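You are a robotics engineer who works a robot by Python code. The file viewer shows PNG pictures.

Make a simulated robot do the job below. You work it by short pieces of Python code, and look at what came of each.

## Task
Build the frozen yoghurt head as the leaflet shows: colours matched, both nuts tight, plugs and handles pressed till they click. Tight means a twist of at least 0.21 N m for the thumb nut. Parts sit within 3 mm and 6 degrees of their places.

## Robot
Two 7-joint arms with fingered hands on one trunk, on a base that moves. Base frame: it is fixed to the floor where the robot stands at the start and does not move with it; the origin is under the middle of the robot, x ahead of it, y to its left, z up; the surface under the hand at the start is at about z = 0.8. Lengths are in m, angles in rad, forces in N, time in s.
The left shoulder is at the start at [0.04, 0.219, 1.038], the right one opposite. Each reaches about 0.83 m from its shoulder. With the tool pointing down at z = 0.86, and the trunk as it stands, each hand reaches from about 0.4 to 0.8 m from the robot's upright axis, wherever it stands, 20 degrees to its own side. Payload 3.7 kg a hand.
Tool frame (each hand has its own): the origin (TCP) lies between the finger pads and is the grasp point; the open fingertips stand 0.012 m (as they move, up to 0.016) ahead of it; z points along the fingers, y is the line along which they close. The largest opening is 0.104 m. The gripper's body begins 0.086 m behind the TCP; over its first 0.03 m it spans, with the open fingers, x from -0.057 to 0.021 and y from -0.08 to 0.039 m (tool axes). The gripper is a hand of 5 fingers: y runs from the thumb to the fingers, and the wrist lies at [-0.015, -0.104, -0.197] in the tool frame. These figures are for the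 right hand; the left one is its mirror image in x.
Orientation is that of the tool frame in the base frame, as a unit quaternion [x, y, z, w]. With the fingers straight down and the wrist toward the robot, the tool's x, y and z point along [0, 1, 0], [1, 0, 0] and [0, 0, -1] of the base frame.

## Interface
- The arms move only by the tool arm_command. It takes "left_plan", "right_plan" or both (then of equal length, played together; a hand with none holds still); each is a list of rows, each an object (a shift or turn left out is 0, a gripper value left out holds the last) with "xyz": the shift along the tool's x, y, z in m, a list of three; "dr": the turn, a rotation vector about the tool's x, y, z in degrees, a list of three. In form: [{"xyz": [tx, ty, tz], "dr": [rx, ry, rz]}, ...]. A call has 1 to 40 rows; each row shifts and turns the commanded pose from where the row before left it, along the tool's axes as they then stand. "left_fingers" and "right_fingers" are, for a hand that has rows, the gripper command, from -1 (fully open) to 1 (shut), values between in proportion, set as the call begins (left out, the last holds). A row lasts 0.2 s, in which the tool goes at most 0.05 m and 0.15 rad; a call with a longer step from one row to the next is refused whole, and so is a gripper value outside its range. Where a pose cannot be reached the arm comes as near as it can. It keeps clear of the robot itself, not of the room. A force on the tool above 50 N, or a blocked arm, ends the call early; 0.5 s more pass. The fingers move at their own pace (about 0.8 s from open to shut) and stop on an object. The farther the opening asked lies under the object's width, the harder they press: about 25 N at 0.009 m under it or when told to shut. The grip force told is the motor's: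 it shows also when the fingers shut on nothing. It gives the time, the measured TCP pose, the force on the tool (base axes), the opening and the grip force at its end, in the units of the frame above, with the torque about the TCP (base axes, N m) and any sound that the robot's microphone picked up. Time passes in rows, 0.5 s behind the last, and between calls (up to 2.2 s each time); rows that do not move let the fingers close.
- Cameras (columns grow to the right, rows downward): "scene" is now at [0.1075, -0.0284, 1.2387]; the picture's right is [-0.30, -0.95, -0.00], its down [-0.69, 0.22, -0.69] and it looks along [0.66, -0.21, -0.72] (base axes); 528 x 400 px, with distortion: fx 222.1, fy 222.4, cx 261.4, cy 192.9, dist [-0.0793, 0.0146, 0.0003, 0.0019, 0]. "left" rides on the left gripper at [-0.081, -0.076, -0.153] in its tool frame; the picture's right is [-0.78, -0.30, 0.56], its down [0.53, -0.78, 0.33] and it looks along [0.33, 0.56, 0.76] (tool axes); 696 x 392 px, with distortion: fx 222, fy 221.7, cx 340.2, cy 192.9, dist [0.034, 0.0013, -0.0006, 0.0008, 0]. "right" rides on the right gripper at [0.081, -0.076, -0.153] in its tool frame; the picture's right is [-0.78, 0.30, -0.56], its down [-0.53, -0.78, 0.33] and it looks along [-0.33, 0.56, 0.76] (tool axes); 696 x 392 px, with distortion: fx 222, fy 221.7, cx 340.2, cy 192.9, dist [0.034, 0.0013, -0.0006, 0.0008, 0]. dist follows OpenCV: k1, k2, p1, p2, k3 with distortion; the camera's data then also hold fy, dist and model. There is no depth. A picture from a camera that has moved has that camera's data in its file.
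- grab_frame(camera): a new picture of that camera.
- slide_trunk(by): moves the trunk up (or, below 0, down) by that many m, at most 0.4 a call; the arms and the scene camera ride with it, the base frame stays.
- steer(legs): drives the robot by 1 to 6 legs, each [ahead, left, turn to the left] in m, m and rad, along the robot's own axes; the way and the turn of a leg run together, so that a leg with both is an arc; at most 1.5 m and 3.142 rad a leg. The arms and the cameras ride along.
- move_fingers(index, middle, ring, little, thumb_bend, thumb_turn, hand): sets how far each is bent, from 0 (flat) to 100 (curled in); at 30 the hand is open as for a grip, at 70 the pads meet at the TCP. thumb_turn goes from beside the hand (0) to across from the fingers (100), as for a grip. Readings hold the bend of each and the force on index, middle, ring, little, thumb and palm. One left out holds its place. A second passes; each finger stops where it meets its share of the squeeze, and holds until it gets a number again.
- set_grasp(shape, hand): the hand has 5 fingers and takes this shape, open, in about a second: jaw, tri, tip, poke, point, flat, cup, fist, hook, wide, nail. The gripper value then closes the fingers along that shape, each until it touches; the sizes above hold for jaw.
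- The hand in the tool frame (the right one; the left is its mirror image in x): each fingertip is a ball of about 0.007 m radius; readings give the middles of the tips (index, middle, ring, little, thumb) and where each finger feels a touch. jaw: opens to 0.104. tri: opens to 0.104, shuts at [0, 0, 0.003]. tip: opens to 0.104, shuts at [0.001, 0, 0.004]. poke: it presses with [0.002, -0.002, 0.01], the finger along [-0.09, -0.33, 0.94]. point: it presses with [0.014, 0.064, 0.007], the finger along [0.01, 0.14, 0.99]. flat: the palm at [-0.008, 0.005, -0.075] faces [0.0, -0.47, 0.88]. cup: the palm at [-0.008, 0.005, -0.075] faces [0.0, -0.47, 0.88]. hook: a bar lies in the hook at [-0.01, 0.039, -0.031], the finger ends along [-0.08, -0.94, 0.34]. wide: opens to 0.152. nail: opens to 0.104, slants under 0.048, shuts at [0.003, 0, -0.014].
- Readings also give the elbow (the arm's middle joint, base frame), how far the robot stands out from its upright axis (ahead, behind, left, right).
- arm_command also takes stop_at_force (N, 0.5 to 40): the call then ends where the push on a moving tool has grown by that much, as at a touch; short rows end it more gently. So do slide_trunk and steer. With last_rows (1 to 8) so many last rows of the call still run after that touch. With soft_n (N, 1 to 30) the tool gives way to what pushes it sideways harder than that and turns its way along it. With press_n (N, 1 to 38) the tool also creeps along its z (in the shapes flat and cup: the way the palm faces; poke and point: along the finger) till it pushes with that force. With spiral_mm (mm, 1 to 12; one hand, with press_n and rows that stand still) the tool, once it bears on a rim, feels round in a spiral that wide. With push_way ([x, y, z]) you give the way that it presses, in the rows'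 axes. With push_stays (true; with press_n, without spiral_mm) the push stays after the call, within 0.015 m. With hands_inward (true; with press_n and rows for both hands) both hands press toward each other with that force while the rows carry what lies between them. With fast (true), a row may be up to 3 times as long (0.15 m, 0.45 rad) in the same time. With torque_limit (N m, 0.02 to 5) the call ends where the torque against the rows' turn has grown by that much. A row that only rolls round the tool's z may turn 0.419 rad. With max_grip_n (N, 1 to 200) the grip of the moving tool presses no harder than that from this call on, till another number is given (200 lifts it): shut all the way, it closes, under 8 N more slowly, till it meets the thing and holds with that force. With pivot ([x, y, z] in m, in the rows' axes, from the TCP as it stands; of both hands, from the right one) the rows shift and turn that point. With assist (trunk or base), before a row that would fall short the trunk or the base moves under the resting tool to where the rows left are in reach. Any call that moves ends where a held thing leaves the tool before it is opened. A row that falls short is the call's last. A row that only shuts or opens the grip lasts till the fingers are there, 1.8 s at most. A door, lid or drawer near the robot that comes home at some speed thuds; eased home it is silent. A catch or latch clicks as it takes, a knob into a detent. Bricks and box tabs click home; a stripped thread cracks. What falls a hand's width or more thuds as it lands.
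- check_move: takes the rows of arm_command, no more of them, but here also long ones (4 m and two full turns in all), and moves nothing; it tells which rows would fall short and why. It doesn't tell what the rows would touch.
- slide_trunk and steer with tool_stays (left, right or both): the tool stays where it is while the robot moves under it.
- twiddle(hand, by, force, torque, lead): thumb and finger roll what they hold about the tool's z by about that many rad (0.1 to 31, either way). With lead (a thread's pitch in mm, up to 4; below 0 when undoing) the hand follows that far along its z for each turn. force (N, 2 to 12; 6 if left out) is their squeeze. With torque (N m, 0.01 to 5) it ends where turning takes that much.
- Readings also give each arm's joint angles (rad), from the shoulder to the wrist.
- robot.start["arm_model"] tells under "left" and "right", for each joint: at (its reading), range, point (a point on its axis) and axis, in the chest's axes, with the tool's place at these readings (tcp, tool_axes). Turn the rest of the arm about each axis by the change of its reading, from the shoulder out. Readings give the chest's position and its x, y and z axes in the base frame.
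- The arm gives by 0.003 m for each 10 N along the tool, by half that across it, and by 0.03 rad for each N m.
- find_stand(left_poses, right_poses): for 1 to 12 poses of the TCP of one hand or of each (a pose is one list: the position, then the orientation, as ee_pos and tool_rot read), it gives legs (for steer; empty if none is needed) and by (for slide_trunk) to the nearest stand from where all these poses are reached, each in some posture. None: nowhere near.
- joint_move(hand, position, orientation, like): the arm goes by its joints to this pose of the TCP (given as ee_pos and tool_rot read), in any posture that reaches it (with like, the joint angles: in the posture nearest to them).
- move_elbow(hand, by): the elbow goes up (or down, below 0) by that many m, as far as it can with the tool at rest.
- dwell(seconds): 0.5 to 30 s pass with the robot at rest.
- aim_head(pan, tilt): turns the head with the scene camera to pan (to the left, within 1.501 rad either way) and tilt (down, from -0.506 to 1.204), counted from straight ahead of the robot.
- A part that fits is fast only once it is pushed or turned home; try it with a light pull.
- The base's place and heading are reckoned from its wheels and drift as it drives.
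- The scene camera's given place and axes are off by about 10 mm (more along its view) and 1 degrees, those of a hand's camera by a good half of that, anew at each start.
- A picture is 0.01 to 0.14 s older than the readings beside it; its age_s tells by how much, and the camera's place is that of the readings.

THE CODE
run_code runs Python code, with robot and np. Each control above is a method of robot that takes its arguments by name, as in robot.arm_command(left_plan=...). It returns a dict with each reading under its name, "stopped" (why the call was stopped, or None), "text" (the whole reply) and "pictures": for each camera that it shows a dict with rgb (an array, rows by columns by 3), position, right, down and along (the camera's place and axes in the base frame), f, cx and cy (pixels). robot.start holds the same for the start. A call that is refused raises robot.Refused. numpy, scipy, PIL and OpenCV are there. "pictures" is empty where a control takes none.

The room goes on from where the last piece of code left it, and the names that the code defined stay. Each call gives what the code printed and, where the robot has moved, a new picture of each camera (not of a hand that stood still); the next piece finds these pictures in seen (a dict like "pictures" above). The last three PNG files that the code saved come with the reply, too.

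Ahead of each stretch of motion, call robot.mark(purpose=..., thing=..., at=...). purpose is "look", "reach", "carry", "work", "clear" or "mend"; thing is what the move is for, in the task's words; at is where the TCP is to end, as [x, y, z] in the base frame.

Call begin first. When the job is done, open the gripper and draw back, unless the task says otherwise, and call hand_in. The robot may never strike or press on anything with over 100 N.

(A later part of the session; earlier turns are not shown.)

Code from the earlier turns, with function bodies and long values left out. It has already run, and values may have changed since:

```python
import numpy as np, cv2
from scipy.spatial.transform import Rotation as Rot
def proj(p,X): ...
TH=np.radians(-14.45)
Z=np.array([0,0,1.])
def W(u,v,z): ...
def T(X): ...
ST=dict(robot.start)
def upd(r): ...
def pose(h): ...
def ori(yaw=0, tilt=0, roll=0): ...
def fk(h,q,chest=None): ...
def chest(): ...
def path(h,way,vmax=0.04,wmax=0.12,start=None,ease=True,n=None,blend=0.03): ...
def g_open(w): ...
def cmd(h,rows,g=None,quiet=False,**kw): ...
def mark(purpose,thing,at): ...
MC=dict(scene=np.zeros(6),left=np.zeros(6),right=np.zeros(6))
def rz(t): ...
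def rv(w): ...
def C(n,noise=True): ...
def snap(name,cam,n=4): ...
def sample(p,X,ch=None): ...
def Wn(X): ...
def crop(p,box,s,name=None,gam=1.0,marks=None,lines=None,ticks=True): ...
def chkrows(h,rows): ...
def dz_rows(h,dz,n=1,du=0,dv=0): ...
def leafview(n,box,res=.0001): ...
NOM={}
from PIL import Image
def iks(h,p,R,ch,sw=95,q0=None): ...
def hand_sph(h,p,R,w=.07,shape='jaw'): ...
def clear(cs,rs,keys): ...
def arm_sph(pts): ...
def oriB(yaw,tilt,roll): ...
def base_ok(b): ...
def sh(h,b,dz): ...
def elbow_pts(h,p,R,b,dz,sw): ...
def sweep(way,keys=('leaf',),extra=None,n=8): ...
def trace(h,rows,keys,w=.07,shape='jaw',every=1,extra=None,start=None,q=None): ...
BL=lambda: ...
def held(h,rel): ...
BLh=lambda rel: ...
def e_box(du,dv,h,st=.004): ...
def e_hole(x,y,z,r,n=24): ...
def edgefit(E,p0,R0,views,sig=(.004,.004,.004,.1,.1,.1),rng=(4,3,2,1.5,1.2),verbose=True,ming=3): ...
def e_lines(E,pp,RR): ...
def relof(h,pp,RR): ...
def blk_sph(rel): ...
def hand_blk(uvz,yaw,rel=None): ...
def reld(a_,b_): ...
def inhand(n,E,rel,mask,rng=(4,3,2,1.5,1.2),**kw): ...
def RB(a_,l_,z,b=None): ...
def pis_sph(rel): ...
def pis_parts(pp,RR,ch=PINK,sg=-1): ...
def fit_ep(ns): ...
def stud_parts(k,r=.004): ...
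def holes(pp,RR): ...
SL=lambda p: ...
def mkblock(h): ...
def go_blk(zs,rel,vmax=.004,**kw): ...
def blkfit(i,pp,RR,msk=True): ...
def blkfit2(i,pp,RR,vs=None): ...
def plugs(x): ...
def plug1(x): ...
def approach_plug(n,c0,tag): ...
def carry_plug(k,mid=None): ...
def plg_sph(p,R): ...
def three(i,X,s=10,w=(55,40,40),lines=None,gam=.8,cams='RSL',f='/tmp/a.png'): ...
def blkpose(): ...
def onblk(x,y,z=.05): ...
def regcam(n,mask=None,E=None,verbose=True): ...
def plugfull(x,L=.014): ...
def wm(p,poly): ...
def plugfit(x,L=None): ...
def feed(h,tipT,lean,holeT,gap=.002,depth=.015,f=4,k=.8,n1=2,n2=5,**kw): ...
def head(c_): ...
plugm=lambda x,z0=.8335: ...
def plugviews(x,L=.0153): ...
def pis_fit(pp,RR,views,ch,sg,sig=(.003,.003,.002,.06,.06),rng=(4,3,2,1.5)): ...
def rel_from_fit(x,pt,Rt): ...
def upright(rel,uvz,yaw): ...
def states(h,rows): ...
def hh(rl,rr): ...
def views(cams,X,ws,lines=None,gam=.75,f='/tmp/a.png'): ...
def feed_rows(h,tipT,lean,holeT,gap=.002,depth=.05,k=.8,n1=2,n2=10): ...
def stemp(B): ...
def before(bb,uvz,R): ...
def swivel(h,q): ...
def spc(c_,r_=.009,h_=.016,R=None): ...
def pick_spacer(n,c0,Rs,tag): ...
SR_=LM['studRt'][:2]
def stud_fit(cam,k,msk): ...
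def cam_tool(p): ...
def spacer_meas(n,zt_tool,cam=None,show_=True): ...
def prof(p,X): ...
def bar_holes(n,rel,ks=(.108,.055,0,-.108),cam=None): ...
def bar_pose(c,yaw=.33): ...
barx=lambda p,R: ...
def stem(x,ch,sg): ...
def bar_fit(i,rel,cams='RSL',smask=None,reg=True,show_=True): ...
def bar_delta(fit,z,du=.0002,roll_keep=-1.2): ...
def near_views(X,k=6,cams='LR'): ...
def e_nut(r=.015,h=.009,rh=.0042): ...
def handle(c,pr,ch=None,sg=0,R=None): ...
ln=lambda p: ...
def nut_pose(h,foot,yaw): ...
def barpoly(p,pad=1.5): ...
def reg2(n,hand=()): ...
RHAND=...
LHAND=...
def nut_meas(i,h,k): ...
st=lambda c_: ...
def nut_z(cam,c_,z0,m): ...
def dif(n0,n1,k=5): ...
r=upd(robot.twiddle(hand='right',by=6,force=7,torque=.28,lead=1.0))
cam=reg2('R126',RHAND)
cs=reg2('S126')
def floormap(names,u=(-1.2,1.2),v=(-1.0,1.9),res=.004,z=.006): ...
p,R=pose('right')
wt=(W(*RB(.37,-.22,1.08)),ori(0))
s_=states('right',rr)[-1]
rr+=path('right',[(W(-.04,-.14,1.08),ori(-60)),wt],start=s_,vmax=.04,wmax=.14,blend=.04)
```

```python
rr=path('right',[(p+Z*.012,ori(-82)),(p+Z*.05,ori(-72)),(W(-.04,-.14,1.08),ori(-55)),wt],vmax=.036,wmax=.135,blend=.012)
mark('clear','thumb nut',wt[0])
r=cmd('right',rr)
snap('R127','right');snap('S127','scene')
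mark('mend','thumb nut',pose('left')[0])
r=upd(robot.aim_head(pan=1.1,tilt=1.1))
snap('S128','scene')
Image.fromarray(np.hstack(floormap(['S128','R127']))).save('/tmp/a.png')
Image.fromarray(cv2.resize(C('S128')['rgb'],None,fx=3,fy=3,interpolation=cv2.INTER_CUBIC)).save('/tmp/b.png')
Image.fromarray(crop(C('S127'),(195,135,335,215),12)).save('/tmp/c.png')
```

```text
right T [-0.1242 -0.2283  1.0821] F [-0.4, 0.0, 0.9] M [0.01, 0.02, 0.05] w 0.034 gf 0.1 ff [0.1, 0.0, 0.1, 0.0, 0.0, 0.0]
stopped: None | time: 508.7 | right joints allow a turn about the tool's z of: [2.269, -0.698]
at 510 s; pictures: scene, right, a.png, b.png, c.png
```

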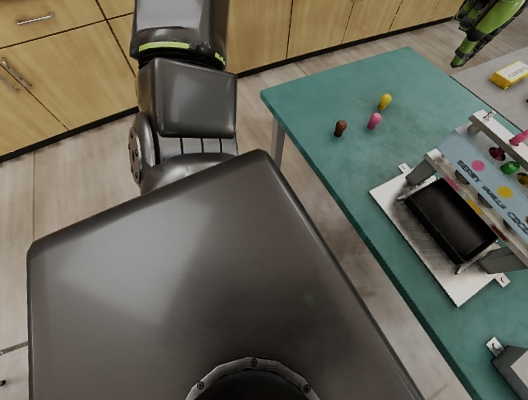

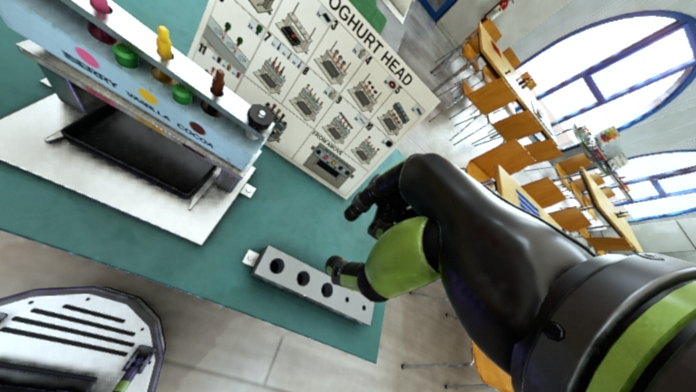

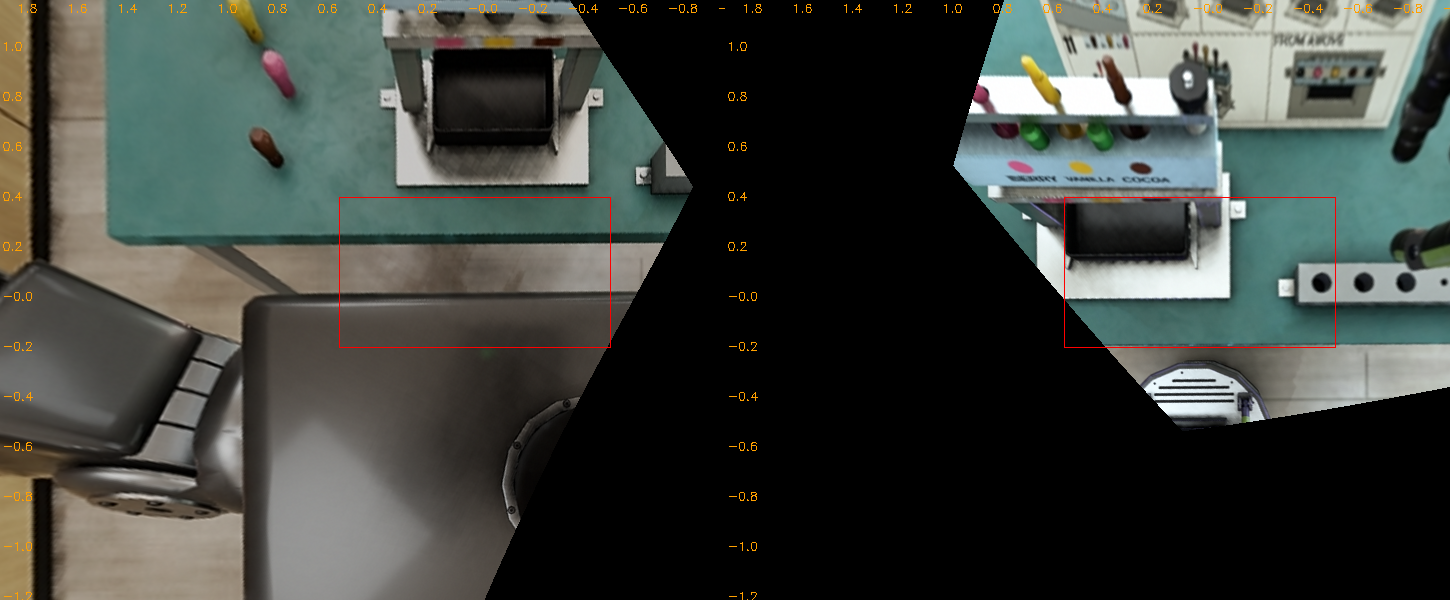

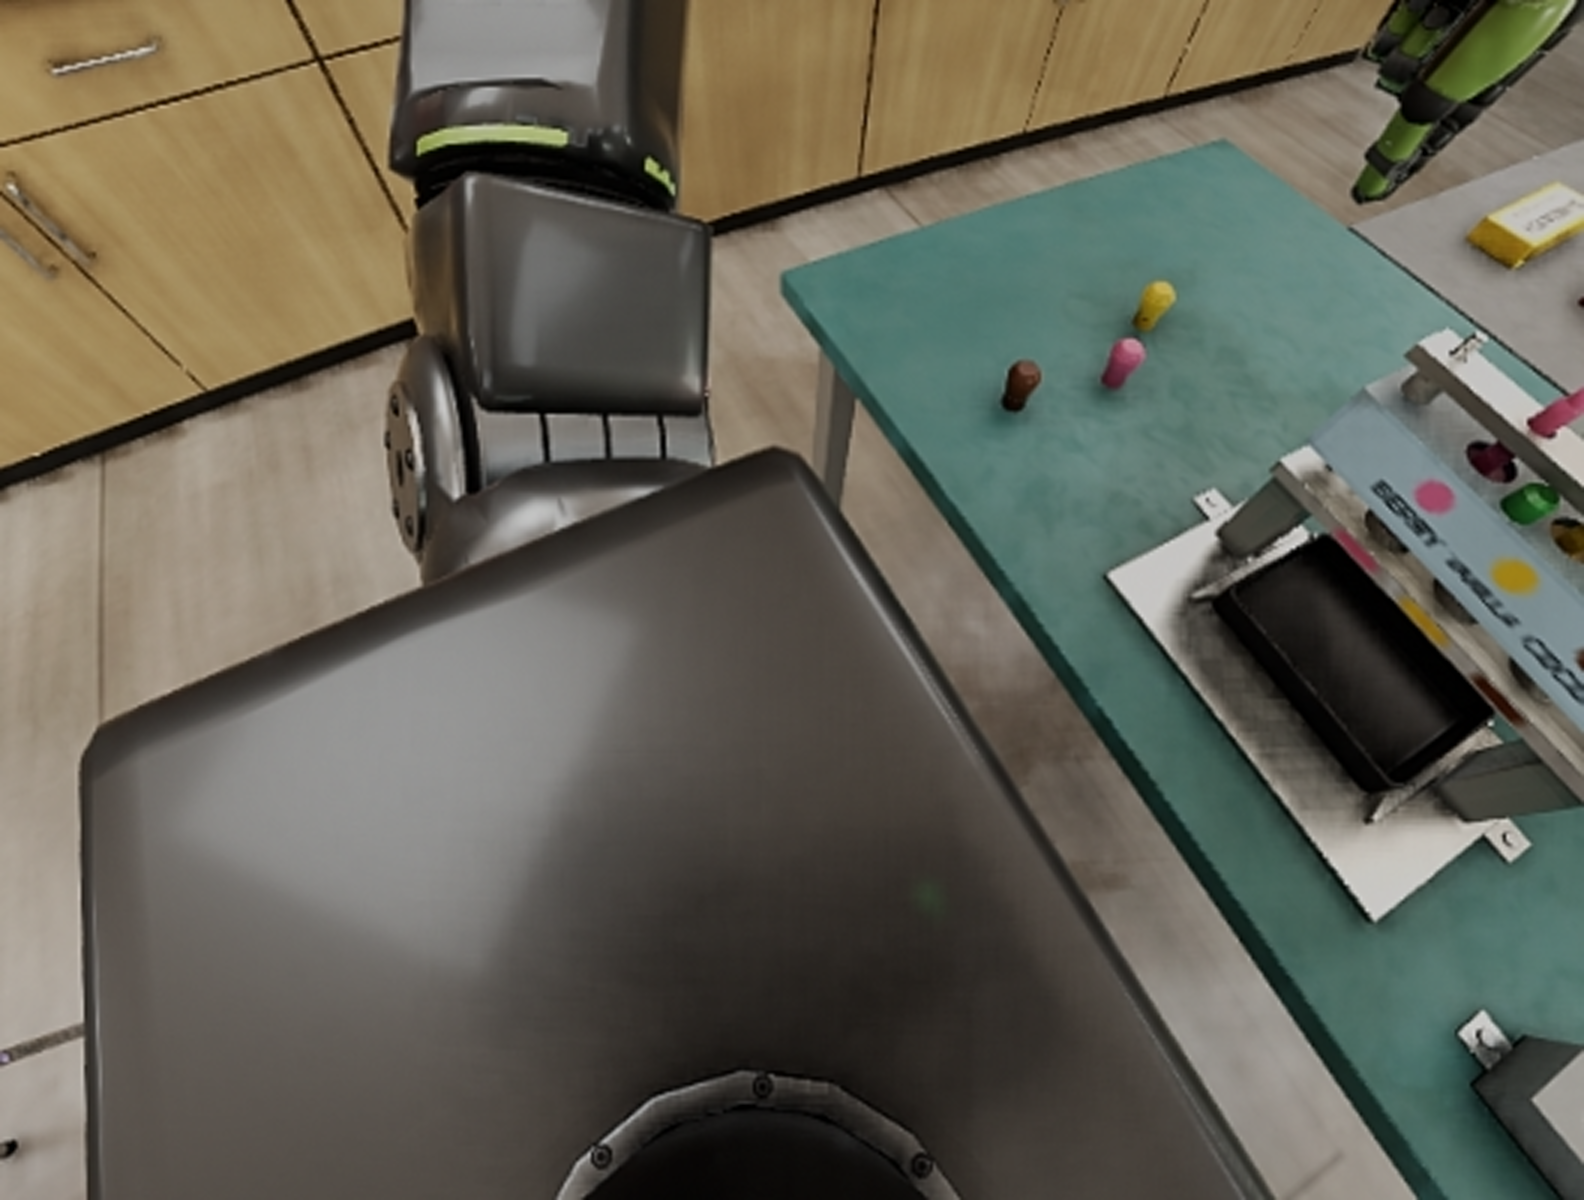

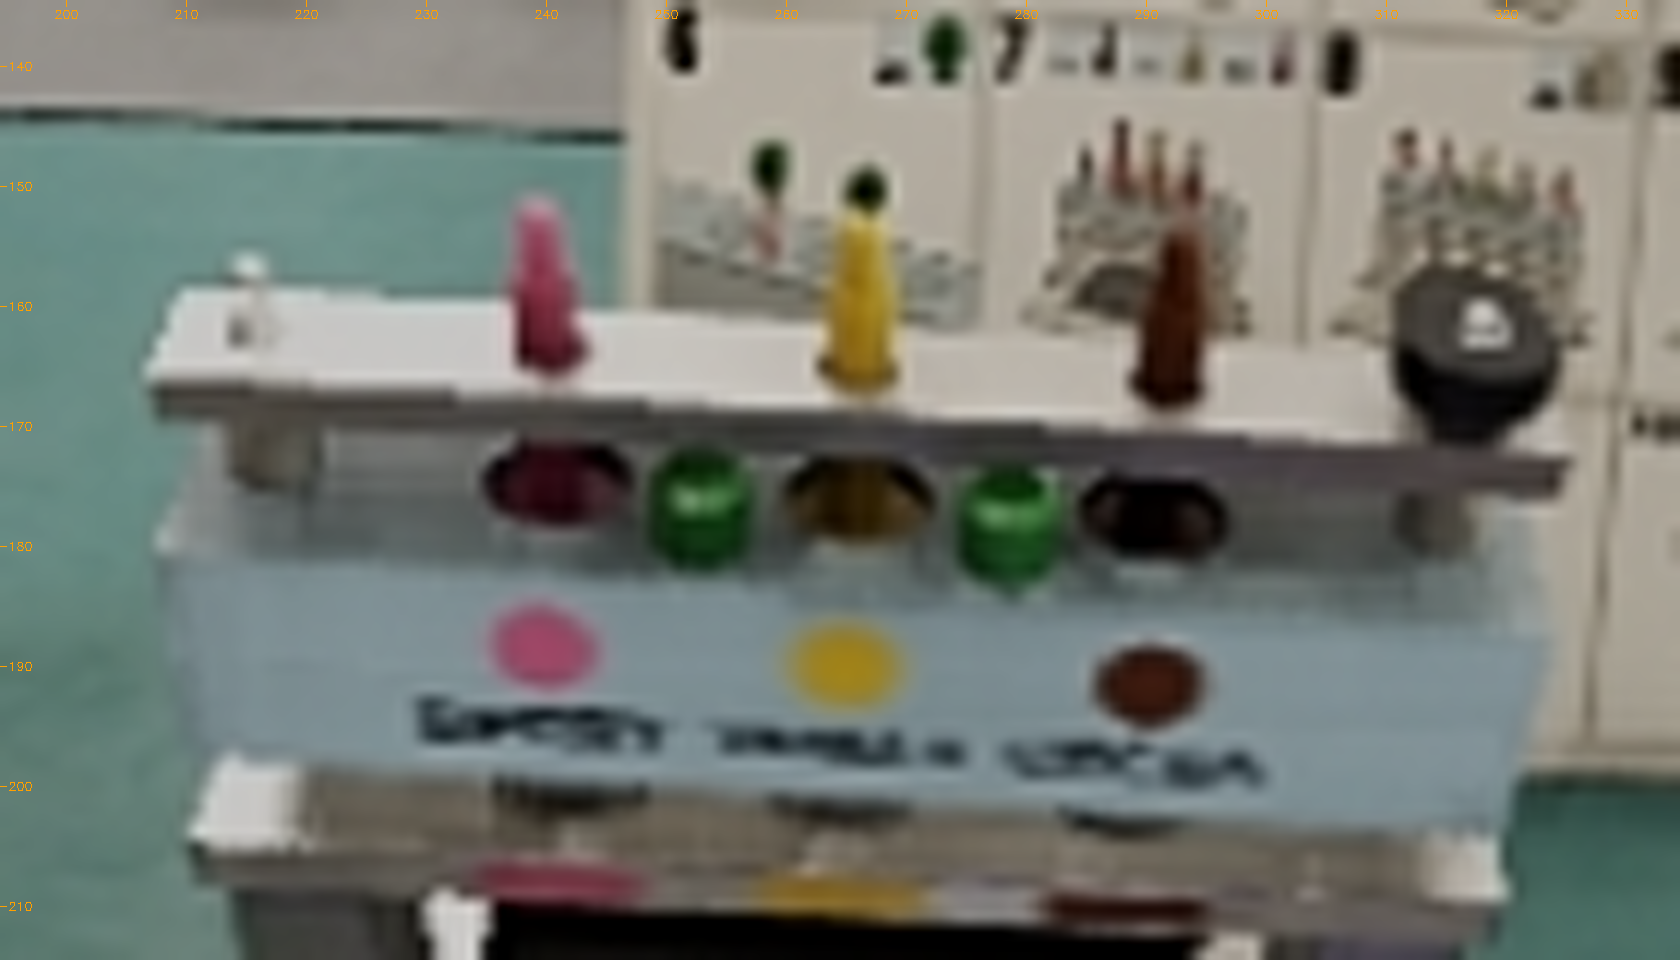

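```python
wl=(W(*RB(.22,.58,1.06)),ori(38))
rl=path('left',[wl],vmax=.045,wmax=.12);print(len(rl),chkrows('left',rl)[:60])
mark('mend','thumb nut',wl[0])
r=cmd('left',rl,g=g_open(.05))
snap('L129','left',n=6);snap('S129','scene')
Image.fromarray(np.hstack(floormap(['L129'],res=.003))).save('/tmp/a.png')
Image.fromarray(cv2.resize(C('L129')['rgb'],None,fx=2.5,fy=2.5,interpolation=cv2.INTER_CUBIC)).save('/tmp/b.png')
print(ST['left_joint angles'],ST['left_elbow'])
```

```text
12 every row is in reach
left fingertips at the last pose, as n
left T [-0.2776  0.5744  1.0608] F [0.3, 0.5, -0.5] M [0.02, 0.02, -0.01] w 0.0498 gf 0.0 ff [0.0, 0.1, 0.0, 0.1, 0.0, 0.1]
stopped: None | time: 514.9 | left joints allow a turn about the tool's z of: [1.047, 0.0]
[-1.037, 1.276, 2.049, 1.901, 1.321, -2.007, 0.447] [0.0984, 0.5782, 1.014]
at 515 s; pictures: scene, left, a.png, b.png
```

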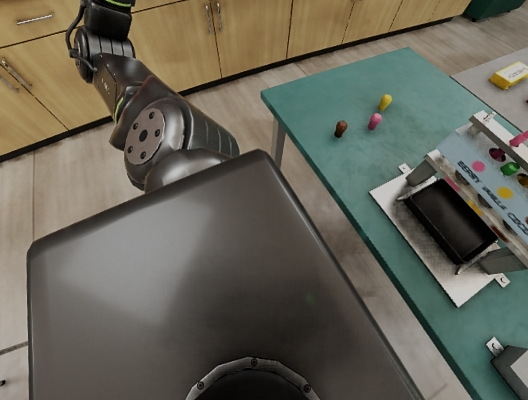

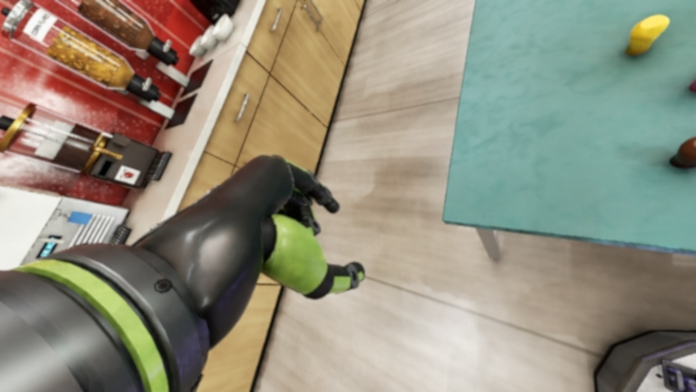

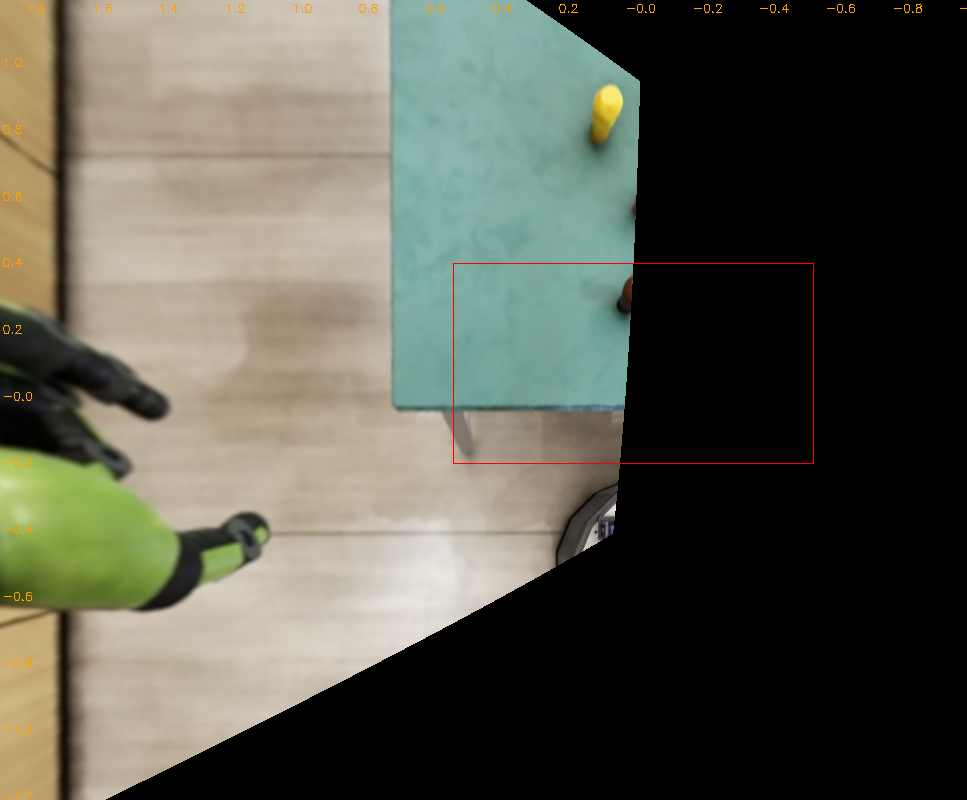

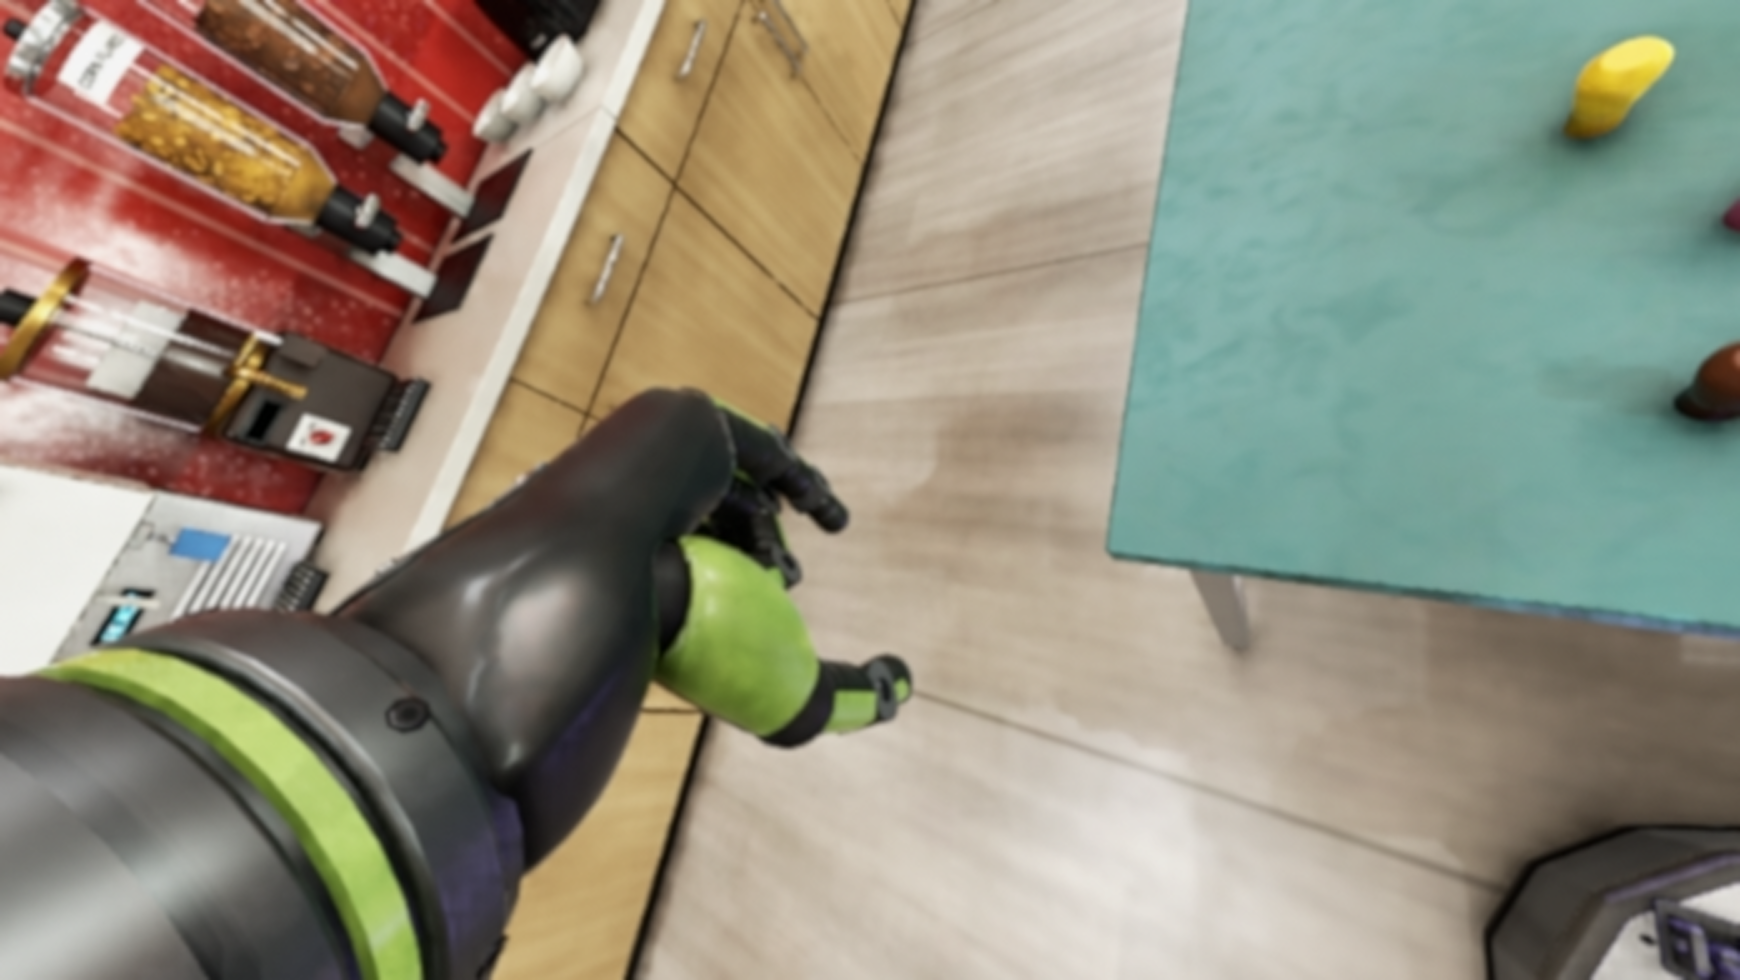

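```python
ims=floormap(['L129','S129','S126','S123','L126','L120'],u=(-1.3,2.6),v=(1.45,1.95),res=.003,z=.008)
Image.fromarray((255*(np.hstack(ims)/255.)**.6).astype(np.uint8)).save('/tmp/a.png')
Image.fromarray(np.hstack([crop(C('S129'),(395,165,505,280),7,gam=.45),crop(C('R127'),(55,85,225,200),7,gam=.45)])).save('/tmp/b.png')
Image.fromarray(np.vstack([crop(C(n),(130,30,330,160),6,gam=.8) for n in('S123','S127')])).save('/tmp/c.png')
```

```text
at 515 s; pictures: a.png, b.png, c.png
```

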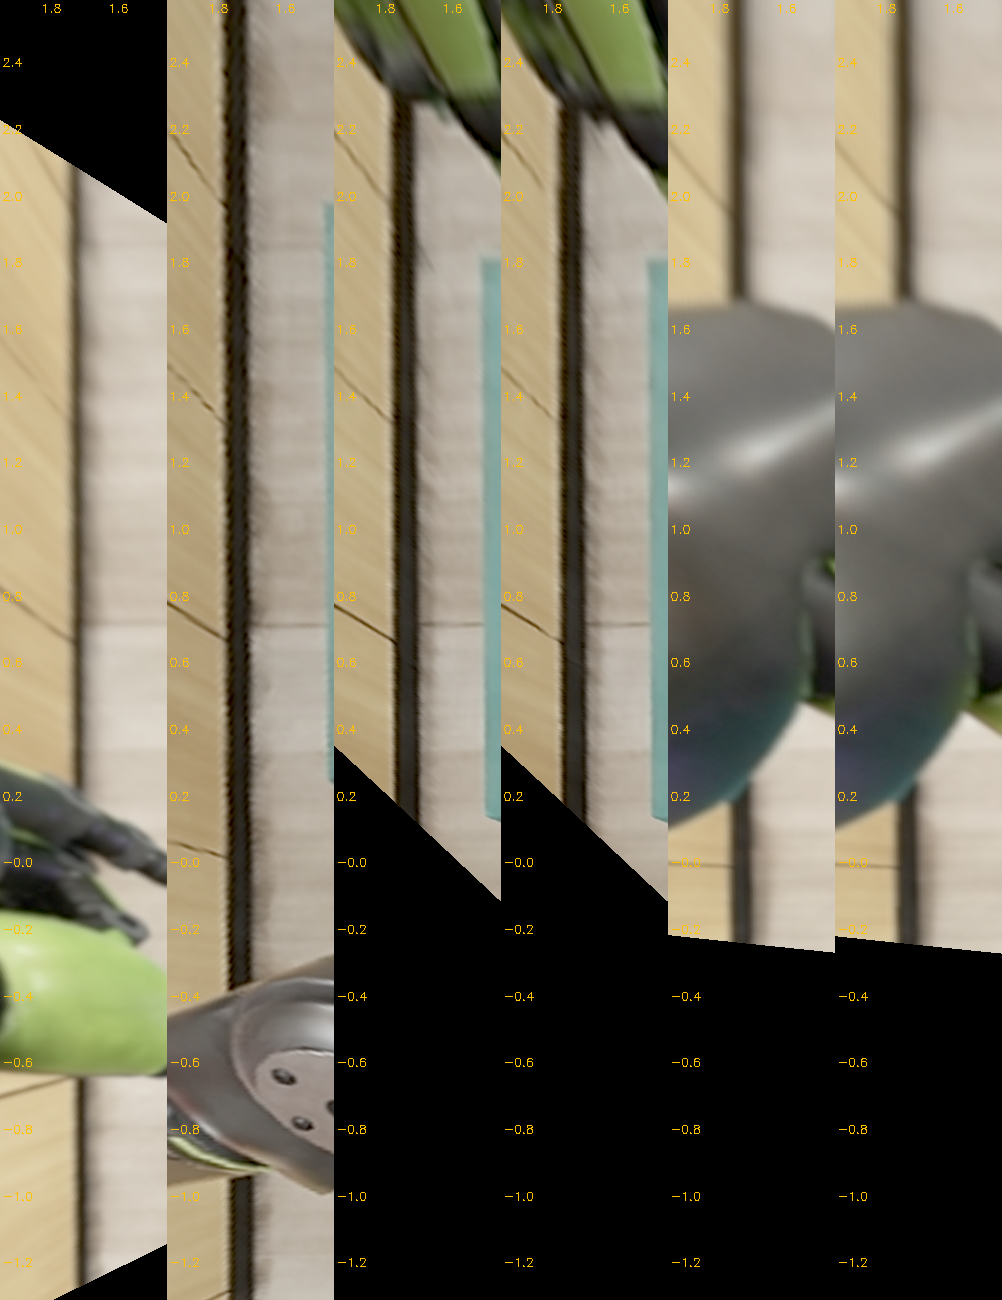

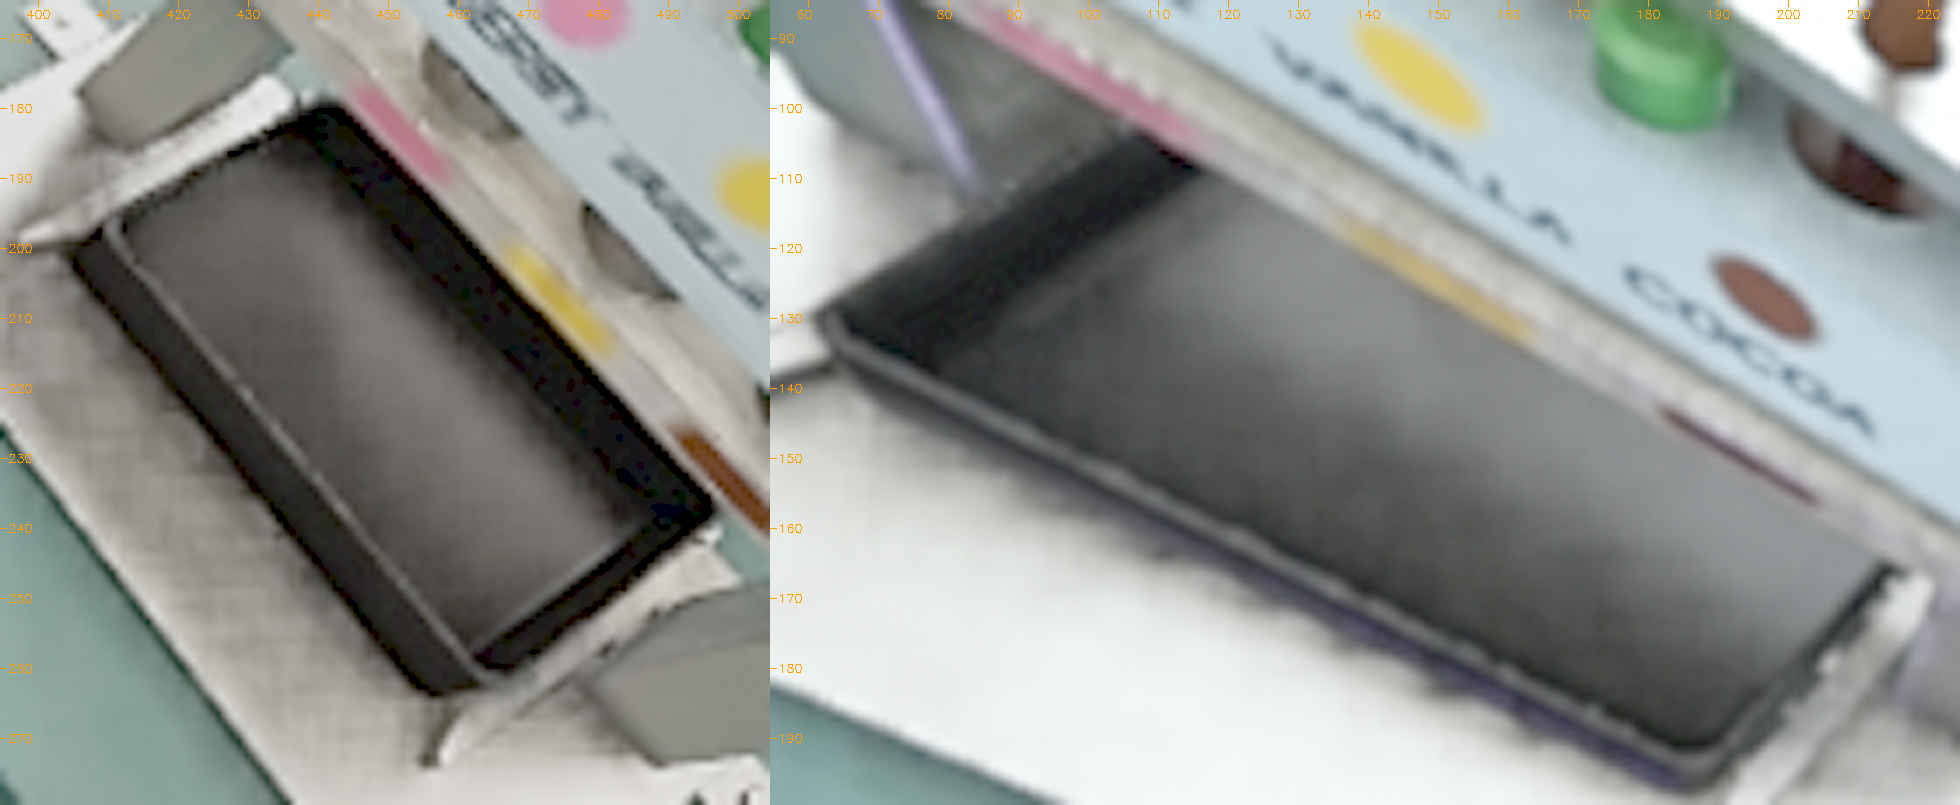

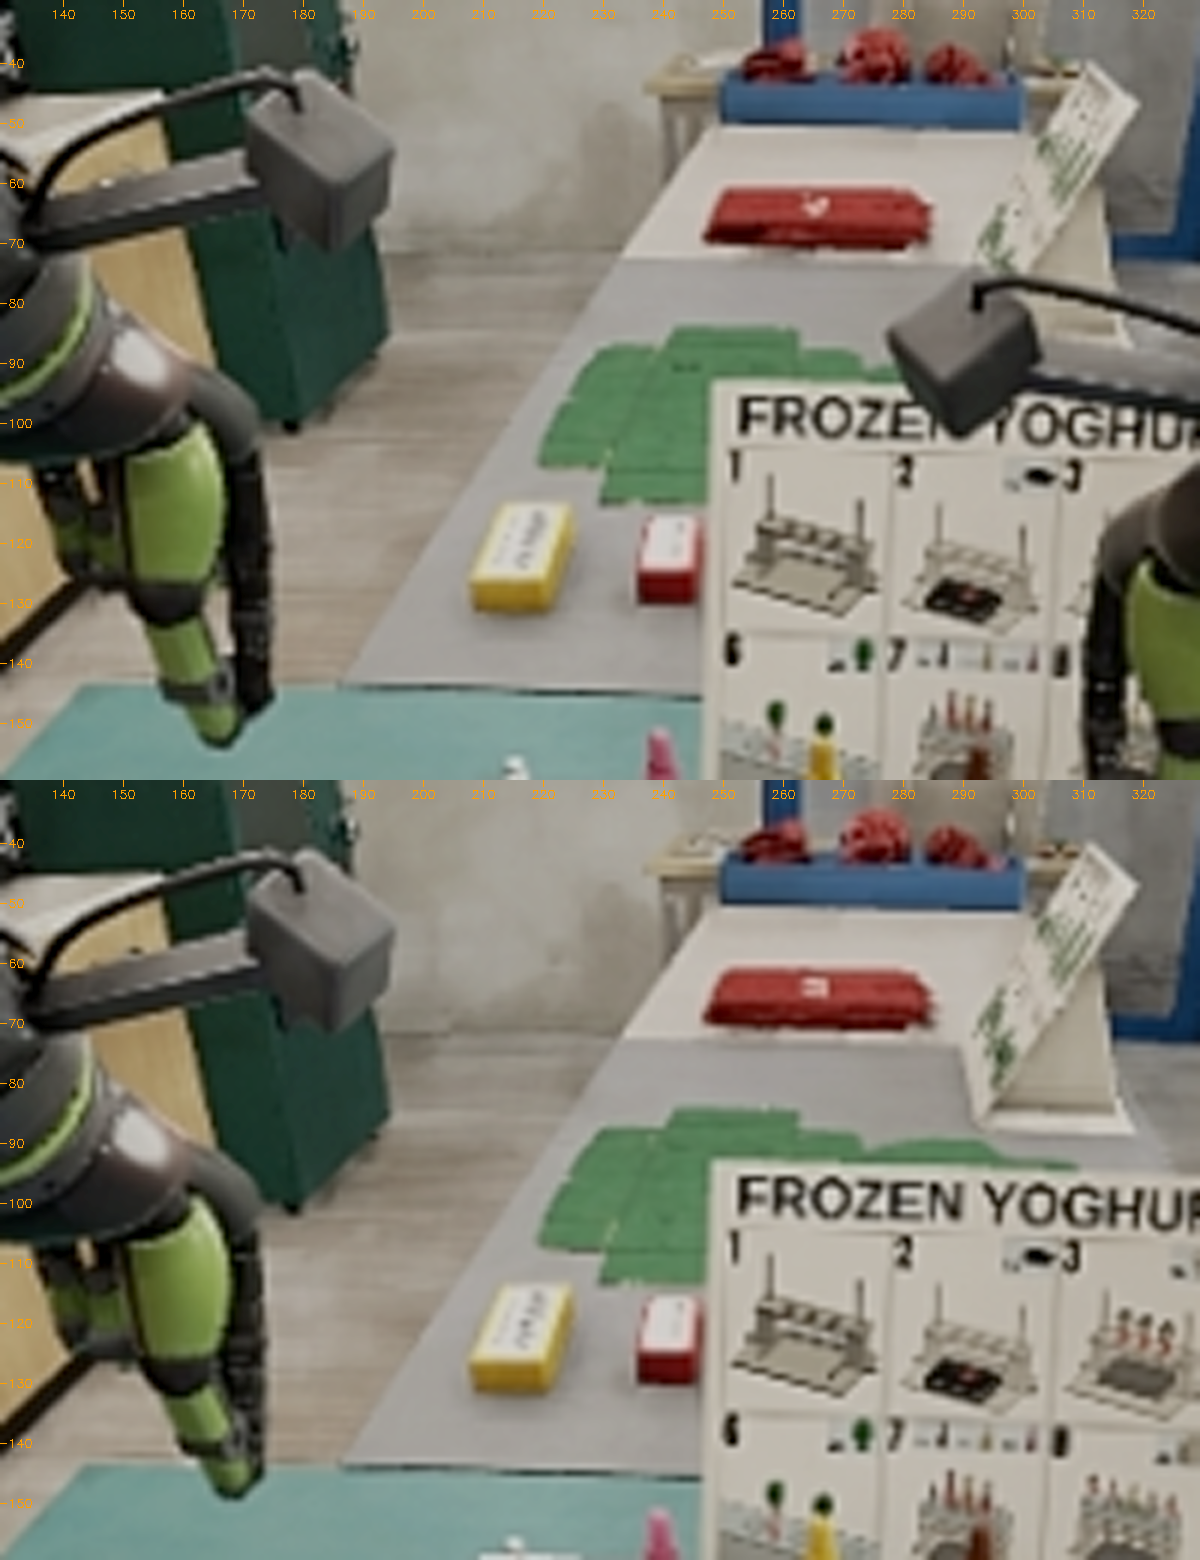

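```python
def tool_of(h,q):
    t,Rm,pts=fk(h,q);c_,Rc=chest();return Rc@t+c_,Rot.from_matrix(Rc@Rm)
def vcam(h,p,R):
    c_=dict(C('L129' if h=='left' else 'R127'));m=MC[h];o0,R0=NOM[h];Rc=R.as_matrix()@R0@rv(m[3:]);c_['position']=p+R.apply(o0+R0@m[:3]);c_['right'],c_['down'],c_['along']=Rc.T;return c_
HM={'left':wm(C('L129'),LHAND)['mask'],'right':wm(C('R127'),RHAND)['mask']}
def vis(c_,X,mask=None):
    dd=X-c_['position'];ok=dd@c_['along']>.45*np.linalg.norm(dd,axis=1);uv=proj(c_,X);H_,W_=c_['rgb'].shape[:2];ok&=(uv[:,0]>2)&(uv[:,0]<W_-3)&(uv[:,1]>2)&(uv[:,1]<H_-3)
    if mask is not None: ok&=~mask[np.clip(uv[:,1],0,H_-1).astype(int),np.clip(uv[:,0],0,W_-1).astype(int)]
    return ok
Xw=np.array([W(u,v,0) for u in np.arange(-1.5,-.5,.1) for v in np.arange(.3,1.2,.1)])
Xb=np.array([W(u,v,0) for u in np.arange(-1.8,-.95,.1) for v in np.arange(-.5,.3,.1)])
q0=np.array(ST['left_joint angles'])
for d7 in(-2,-1.6,-1.2,-.8,.8,1.2,1.6):
  for d6 in(0,.4,.8):
    q=q0+[0,0,0,0,0,d6,d7];p,R=tool_of('left',q);c_=vcam('left',p,R);print(d7,d6,np.round(T(p),2),np.round(rz(-TH)@c_['along'],2),round(vis(c_,Xw,HM['left']).mean(),2),round(vis(c_,Xb,HM['left']).mean(),2))
Image.fromarray(np.hstack(floormap(['R126','R127'],u=(-2,1.5),v=(-2.2,.6),res=.004))).save('/tmp/a.png')
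```

```text
-2 0 [-0.29  0.64  1.08] [ 0.72  0.4  -0.57] 0.03 0.0
-2 0.4 [-0.22  0.64  1.14] [ 0.91  0.36 -0.22] 0.0 0.0
-2 0.8 [-0.18  0.63  1.22] [0.95 0.26 0.17] 0.0 0.0
-1.6 0 [-0.3   0.63  1.07] [ 0.66  0.51 -0.55] 0.06 0.0
-1.6 0.4 [-0.23  0.63  1.13] [ 0.85  0.48 -0.21] 0.0 0.0
-1.6 0.8 [-0.18  0.63  1.2 ] [0.91 0.39 0.17] 0.0 0.0
-1.2 0 [-0.3   0.61  1.07] [ 0.56  0.6  -0.57] 0.11 0.0
-1.2 0.4 [-0.23  0.62  1.12] [ 0.78  0.58 -0.25] 0.0 0.0
-1.2 0.8 [-0.18  0.62  1.19] [0.86 0.5  0.12] 0.0 0.0
-0.8 0 [-0.3   0.6   1.06] [ 0.45  0.65 -0.61] 0.18 0.0
-0.8 0.4 [-0.22  0.61  1.11] [ 0.69  0.64 -0.33] 0.0 0.0
-0.8 0.8 [-0.17  0.6   1.19] [0.81 0.58 0.03] 0.0 0.0
0.8 0 [-0.25  0.57  1.07] [ 0.16  0.4  -0.9 ] 0.21 0.0
0.8 0.4 [-0.19  0.57  1.14] [ 0.51  0.46 -0.73] 0.0 0.0
0.8 0.8 [-0.15  0.56  1.22] [ 0.78  0.46 -0.43] 0.0 0.0
1.2 0 [-0.24  0.57  1.08] [ 0.19  0.28 -0.94] 0.18 0.0
1.2 0.4 [-0.18  0.57  1.15] [ 0.54  0.34 -0.77] 0.0 0.0
1.2 0.8 [-0.15  0.56  1.23] [ 0.81  0.34 -0.48] 0.0 0.0
1.6 0 [-0.23  0.58  1.09] [ 0.26  0.17 -0.95] 0.54 0.0
1.6 0.4 [-0.18  0.58  1.16] [ 0.6   0.22 -0.77] 0.11 0.0
1.6 0.8 [-0.15  0.57  1.24] [ 0.86  0.22 -0.47] 0.0 0.0
at 515 s; pictures: a.png
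```

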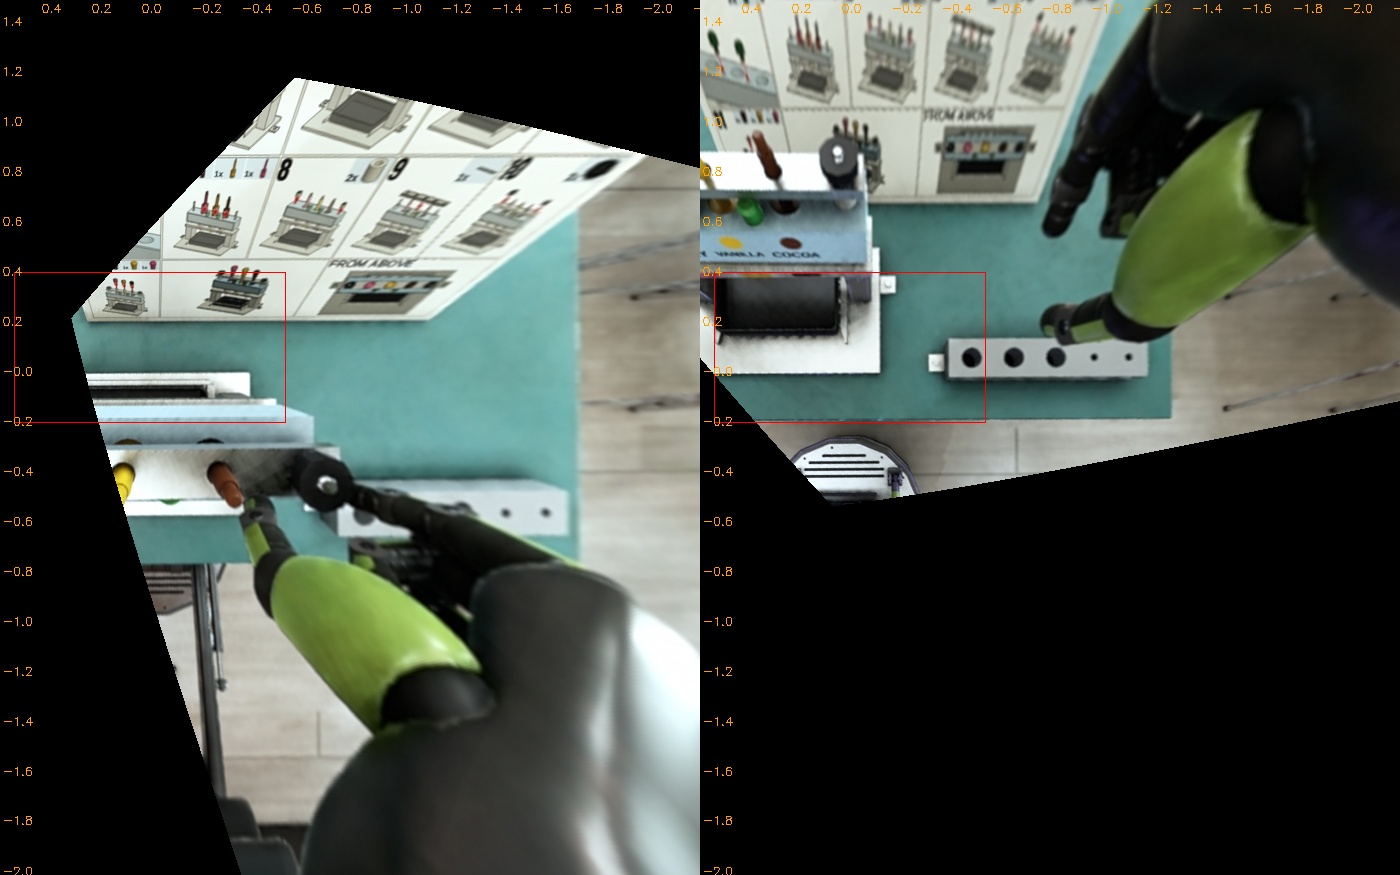

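```python
uv=proj(C('R126'),W(-1.19,-.10,0));print(uv)
crop(C('R126'),(330,300,490,392),11,'/tmp/a.png',gam=.8);
Image.fromarray(leafview('R126',(0,.42,.0,.31),.0003)).save('/tmp/b.png')
```

```text
[396.7057 389.4497]
/tmp/a.png origin 330 300 scale 11
at 515 s; pictures: a.png, b.png
```

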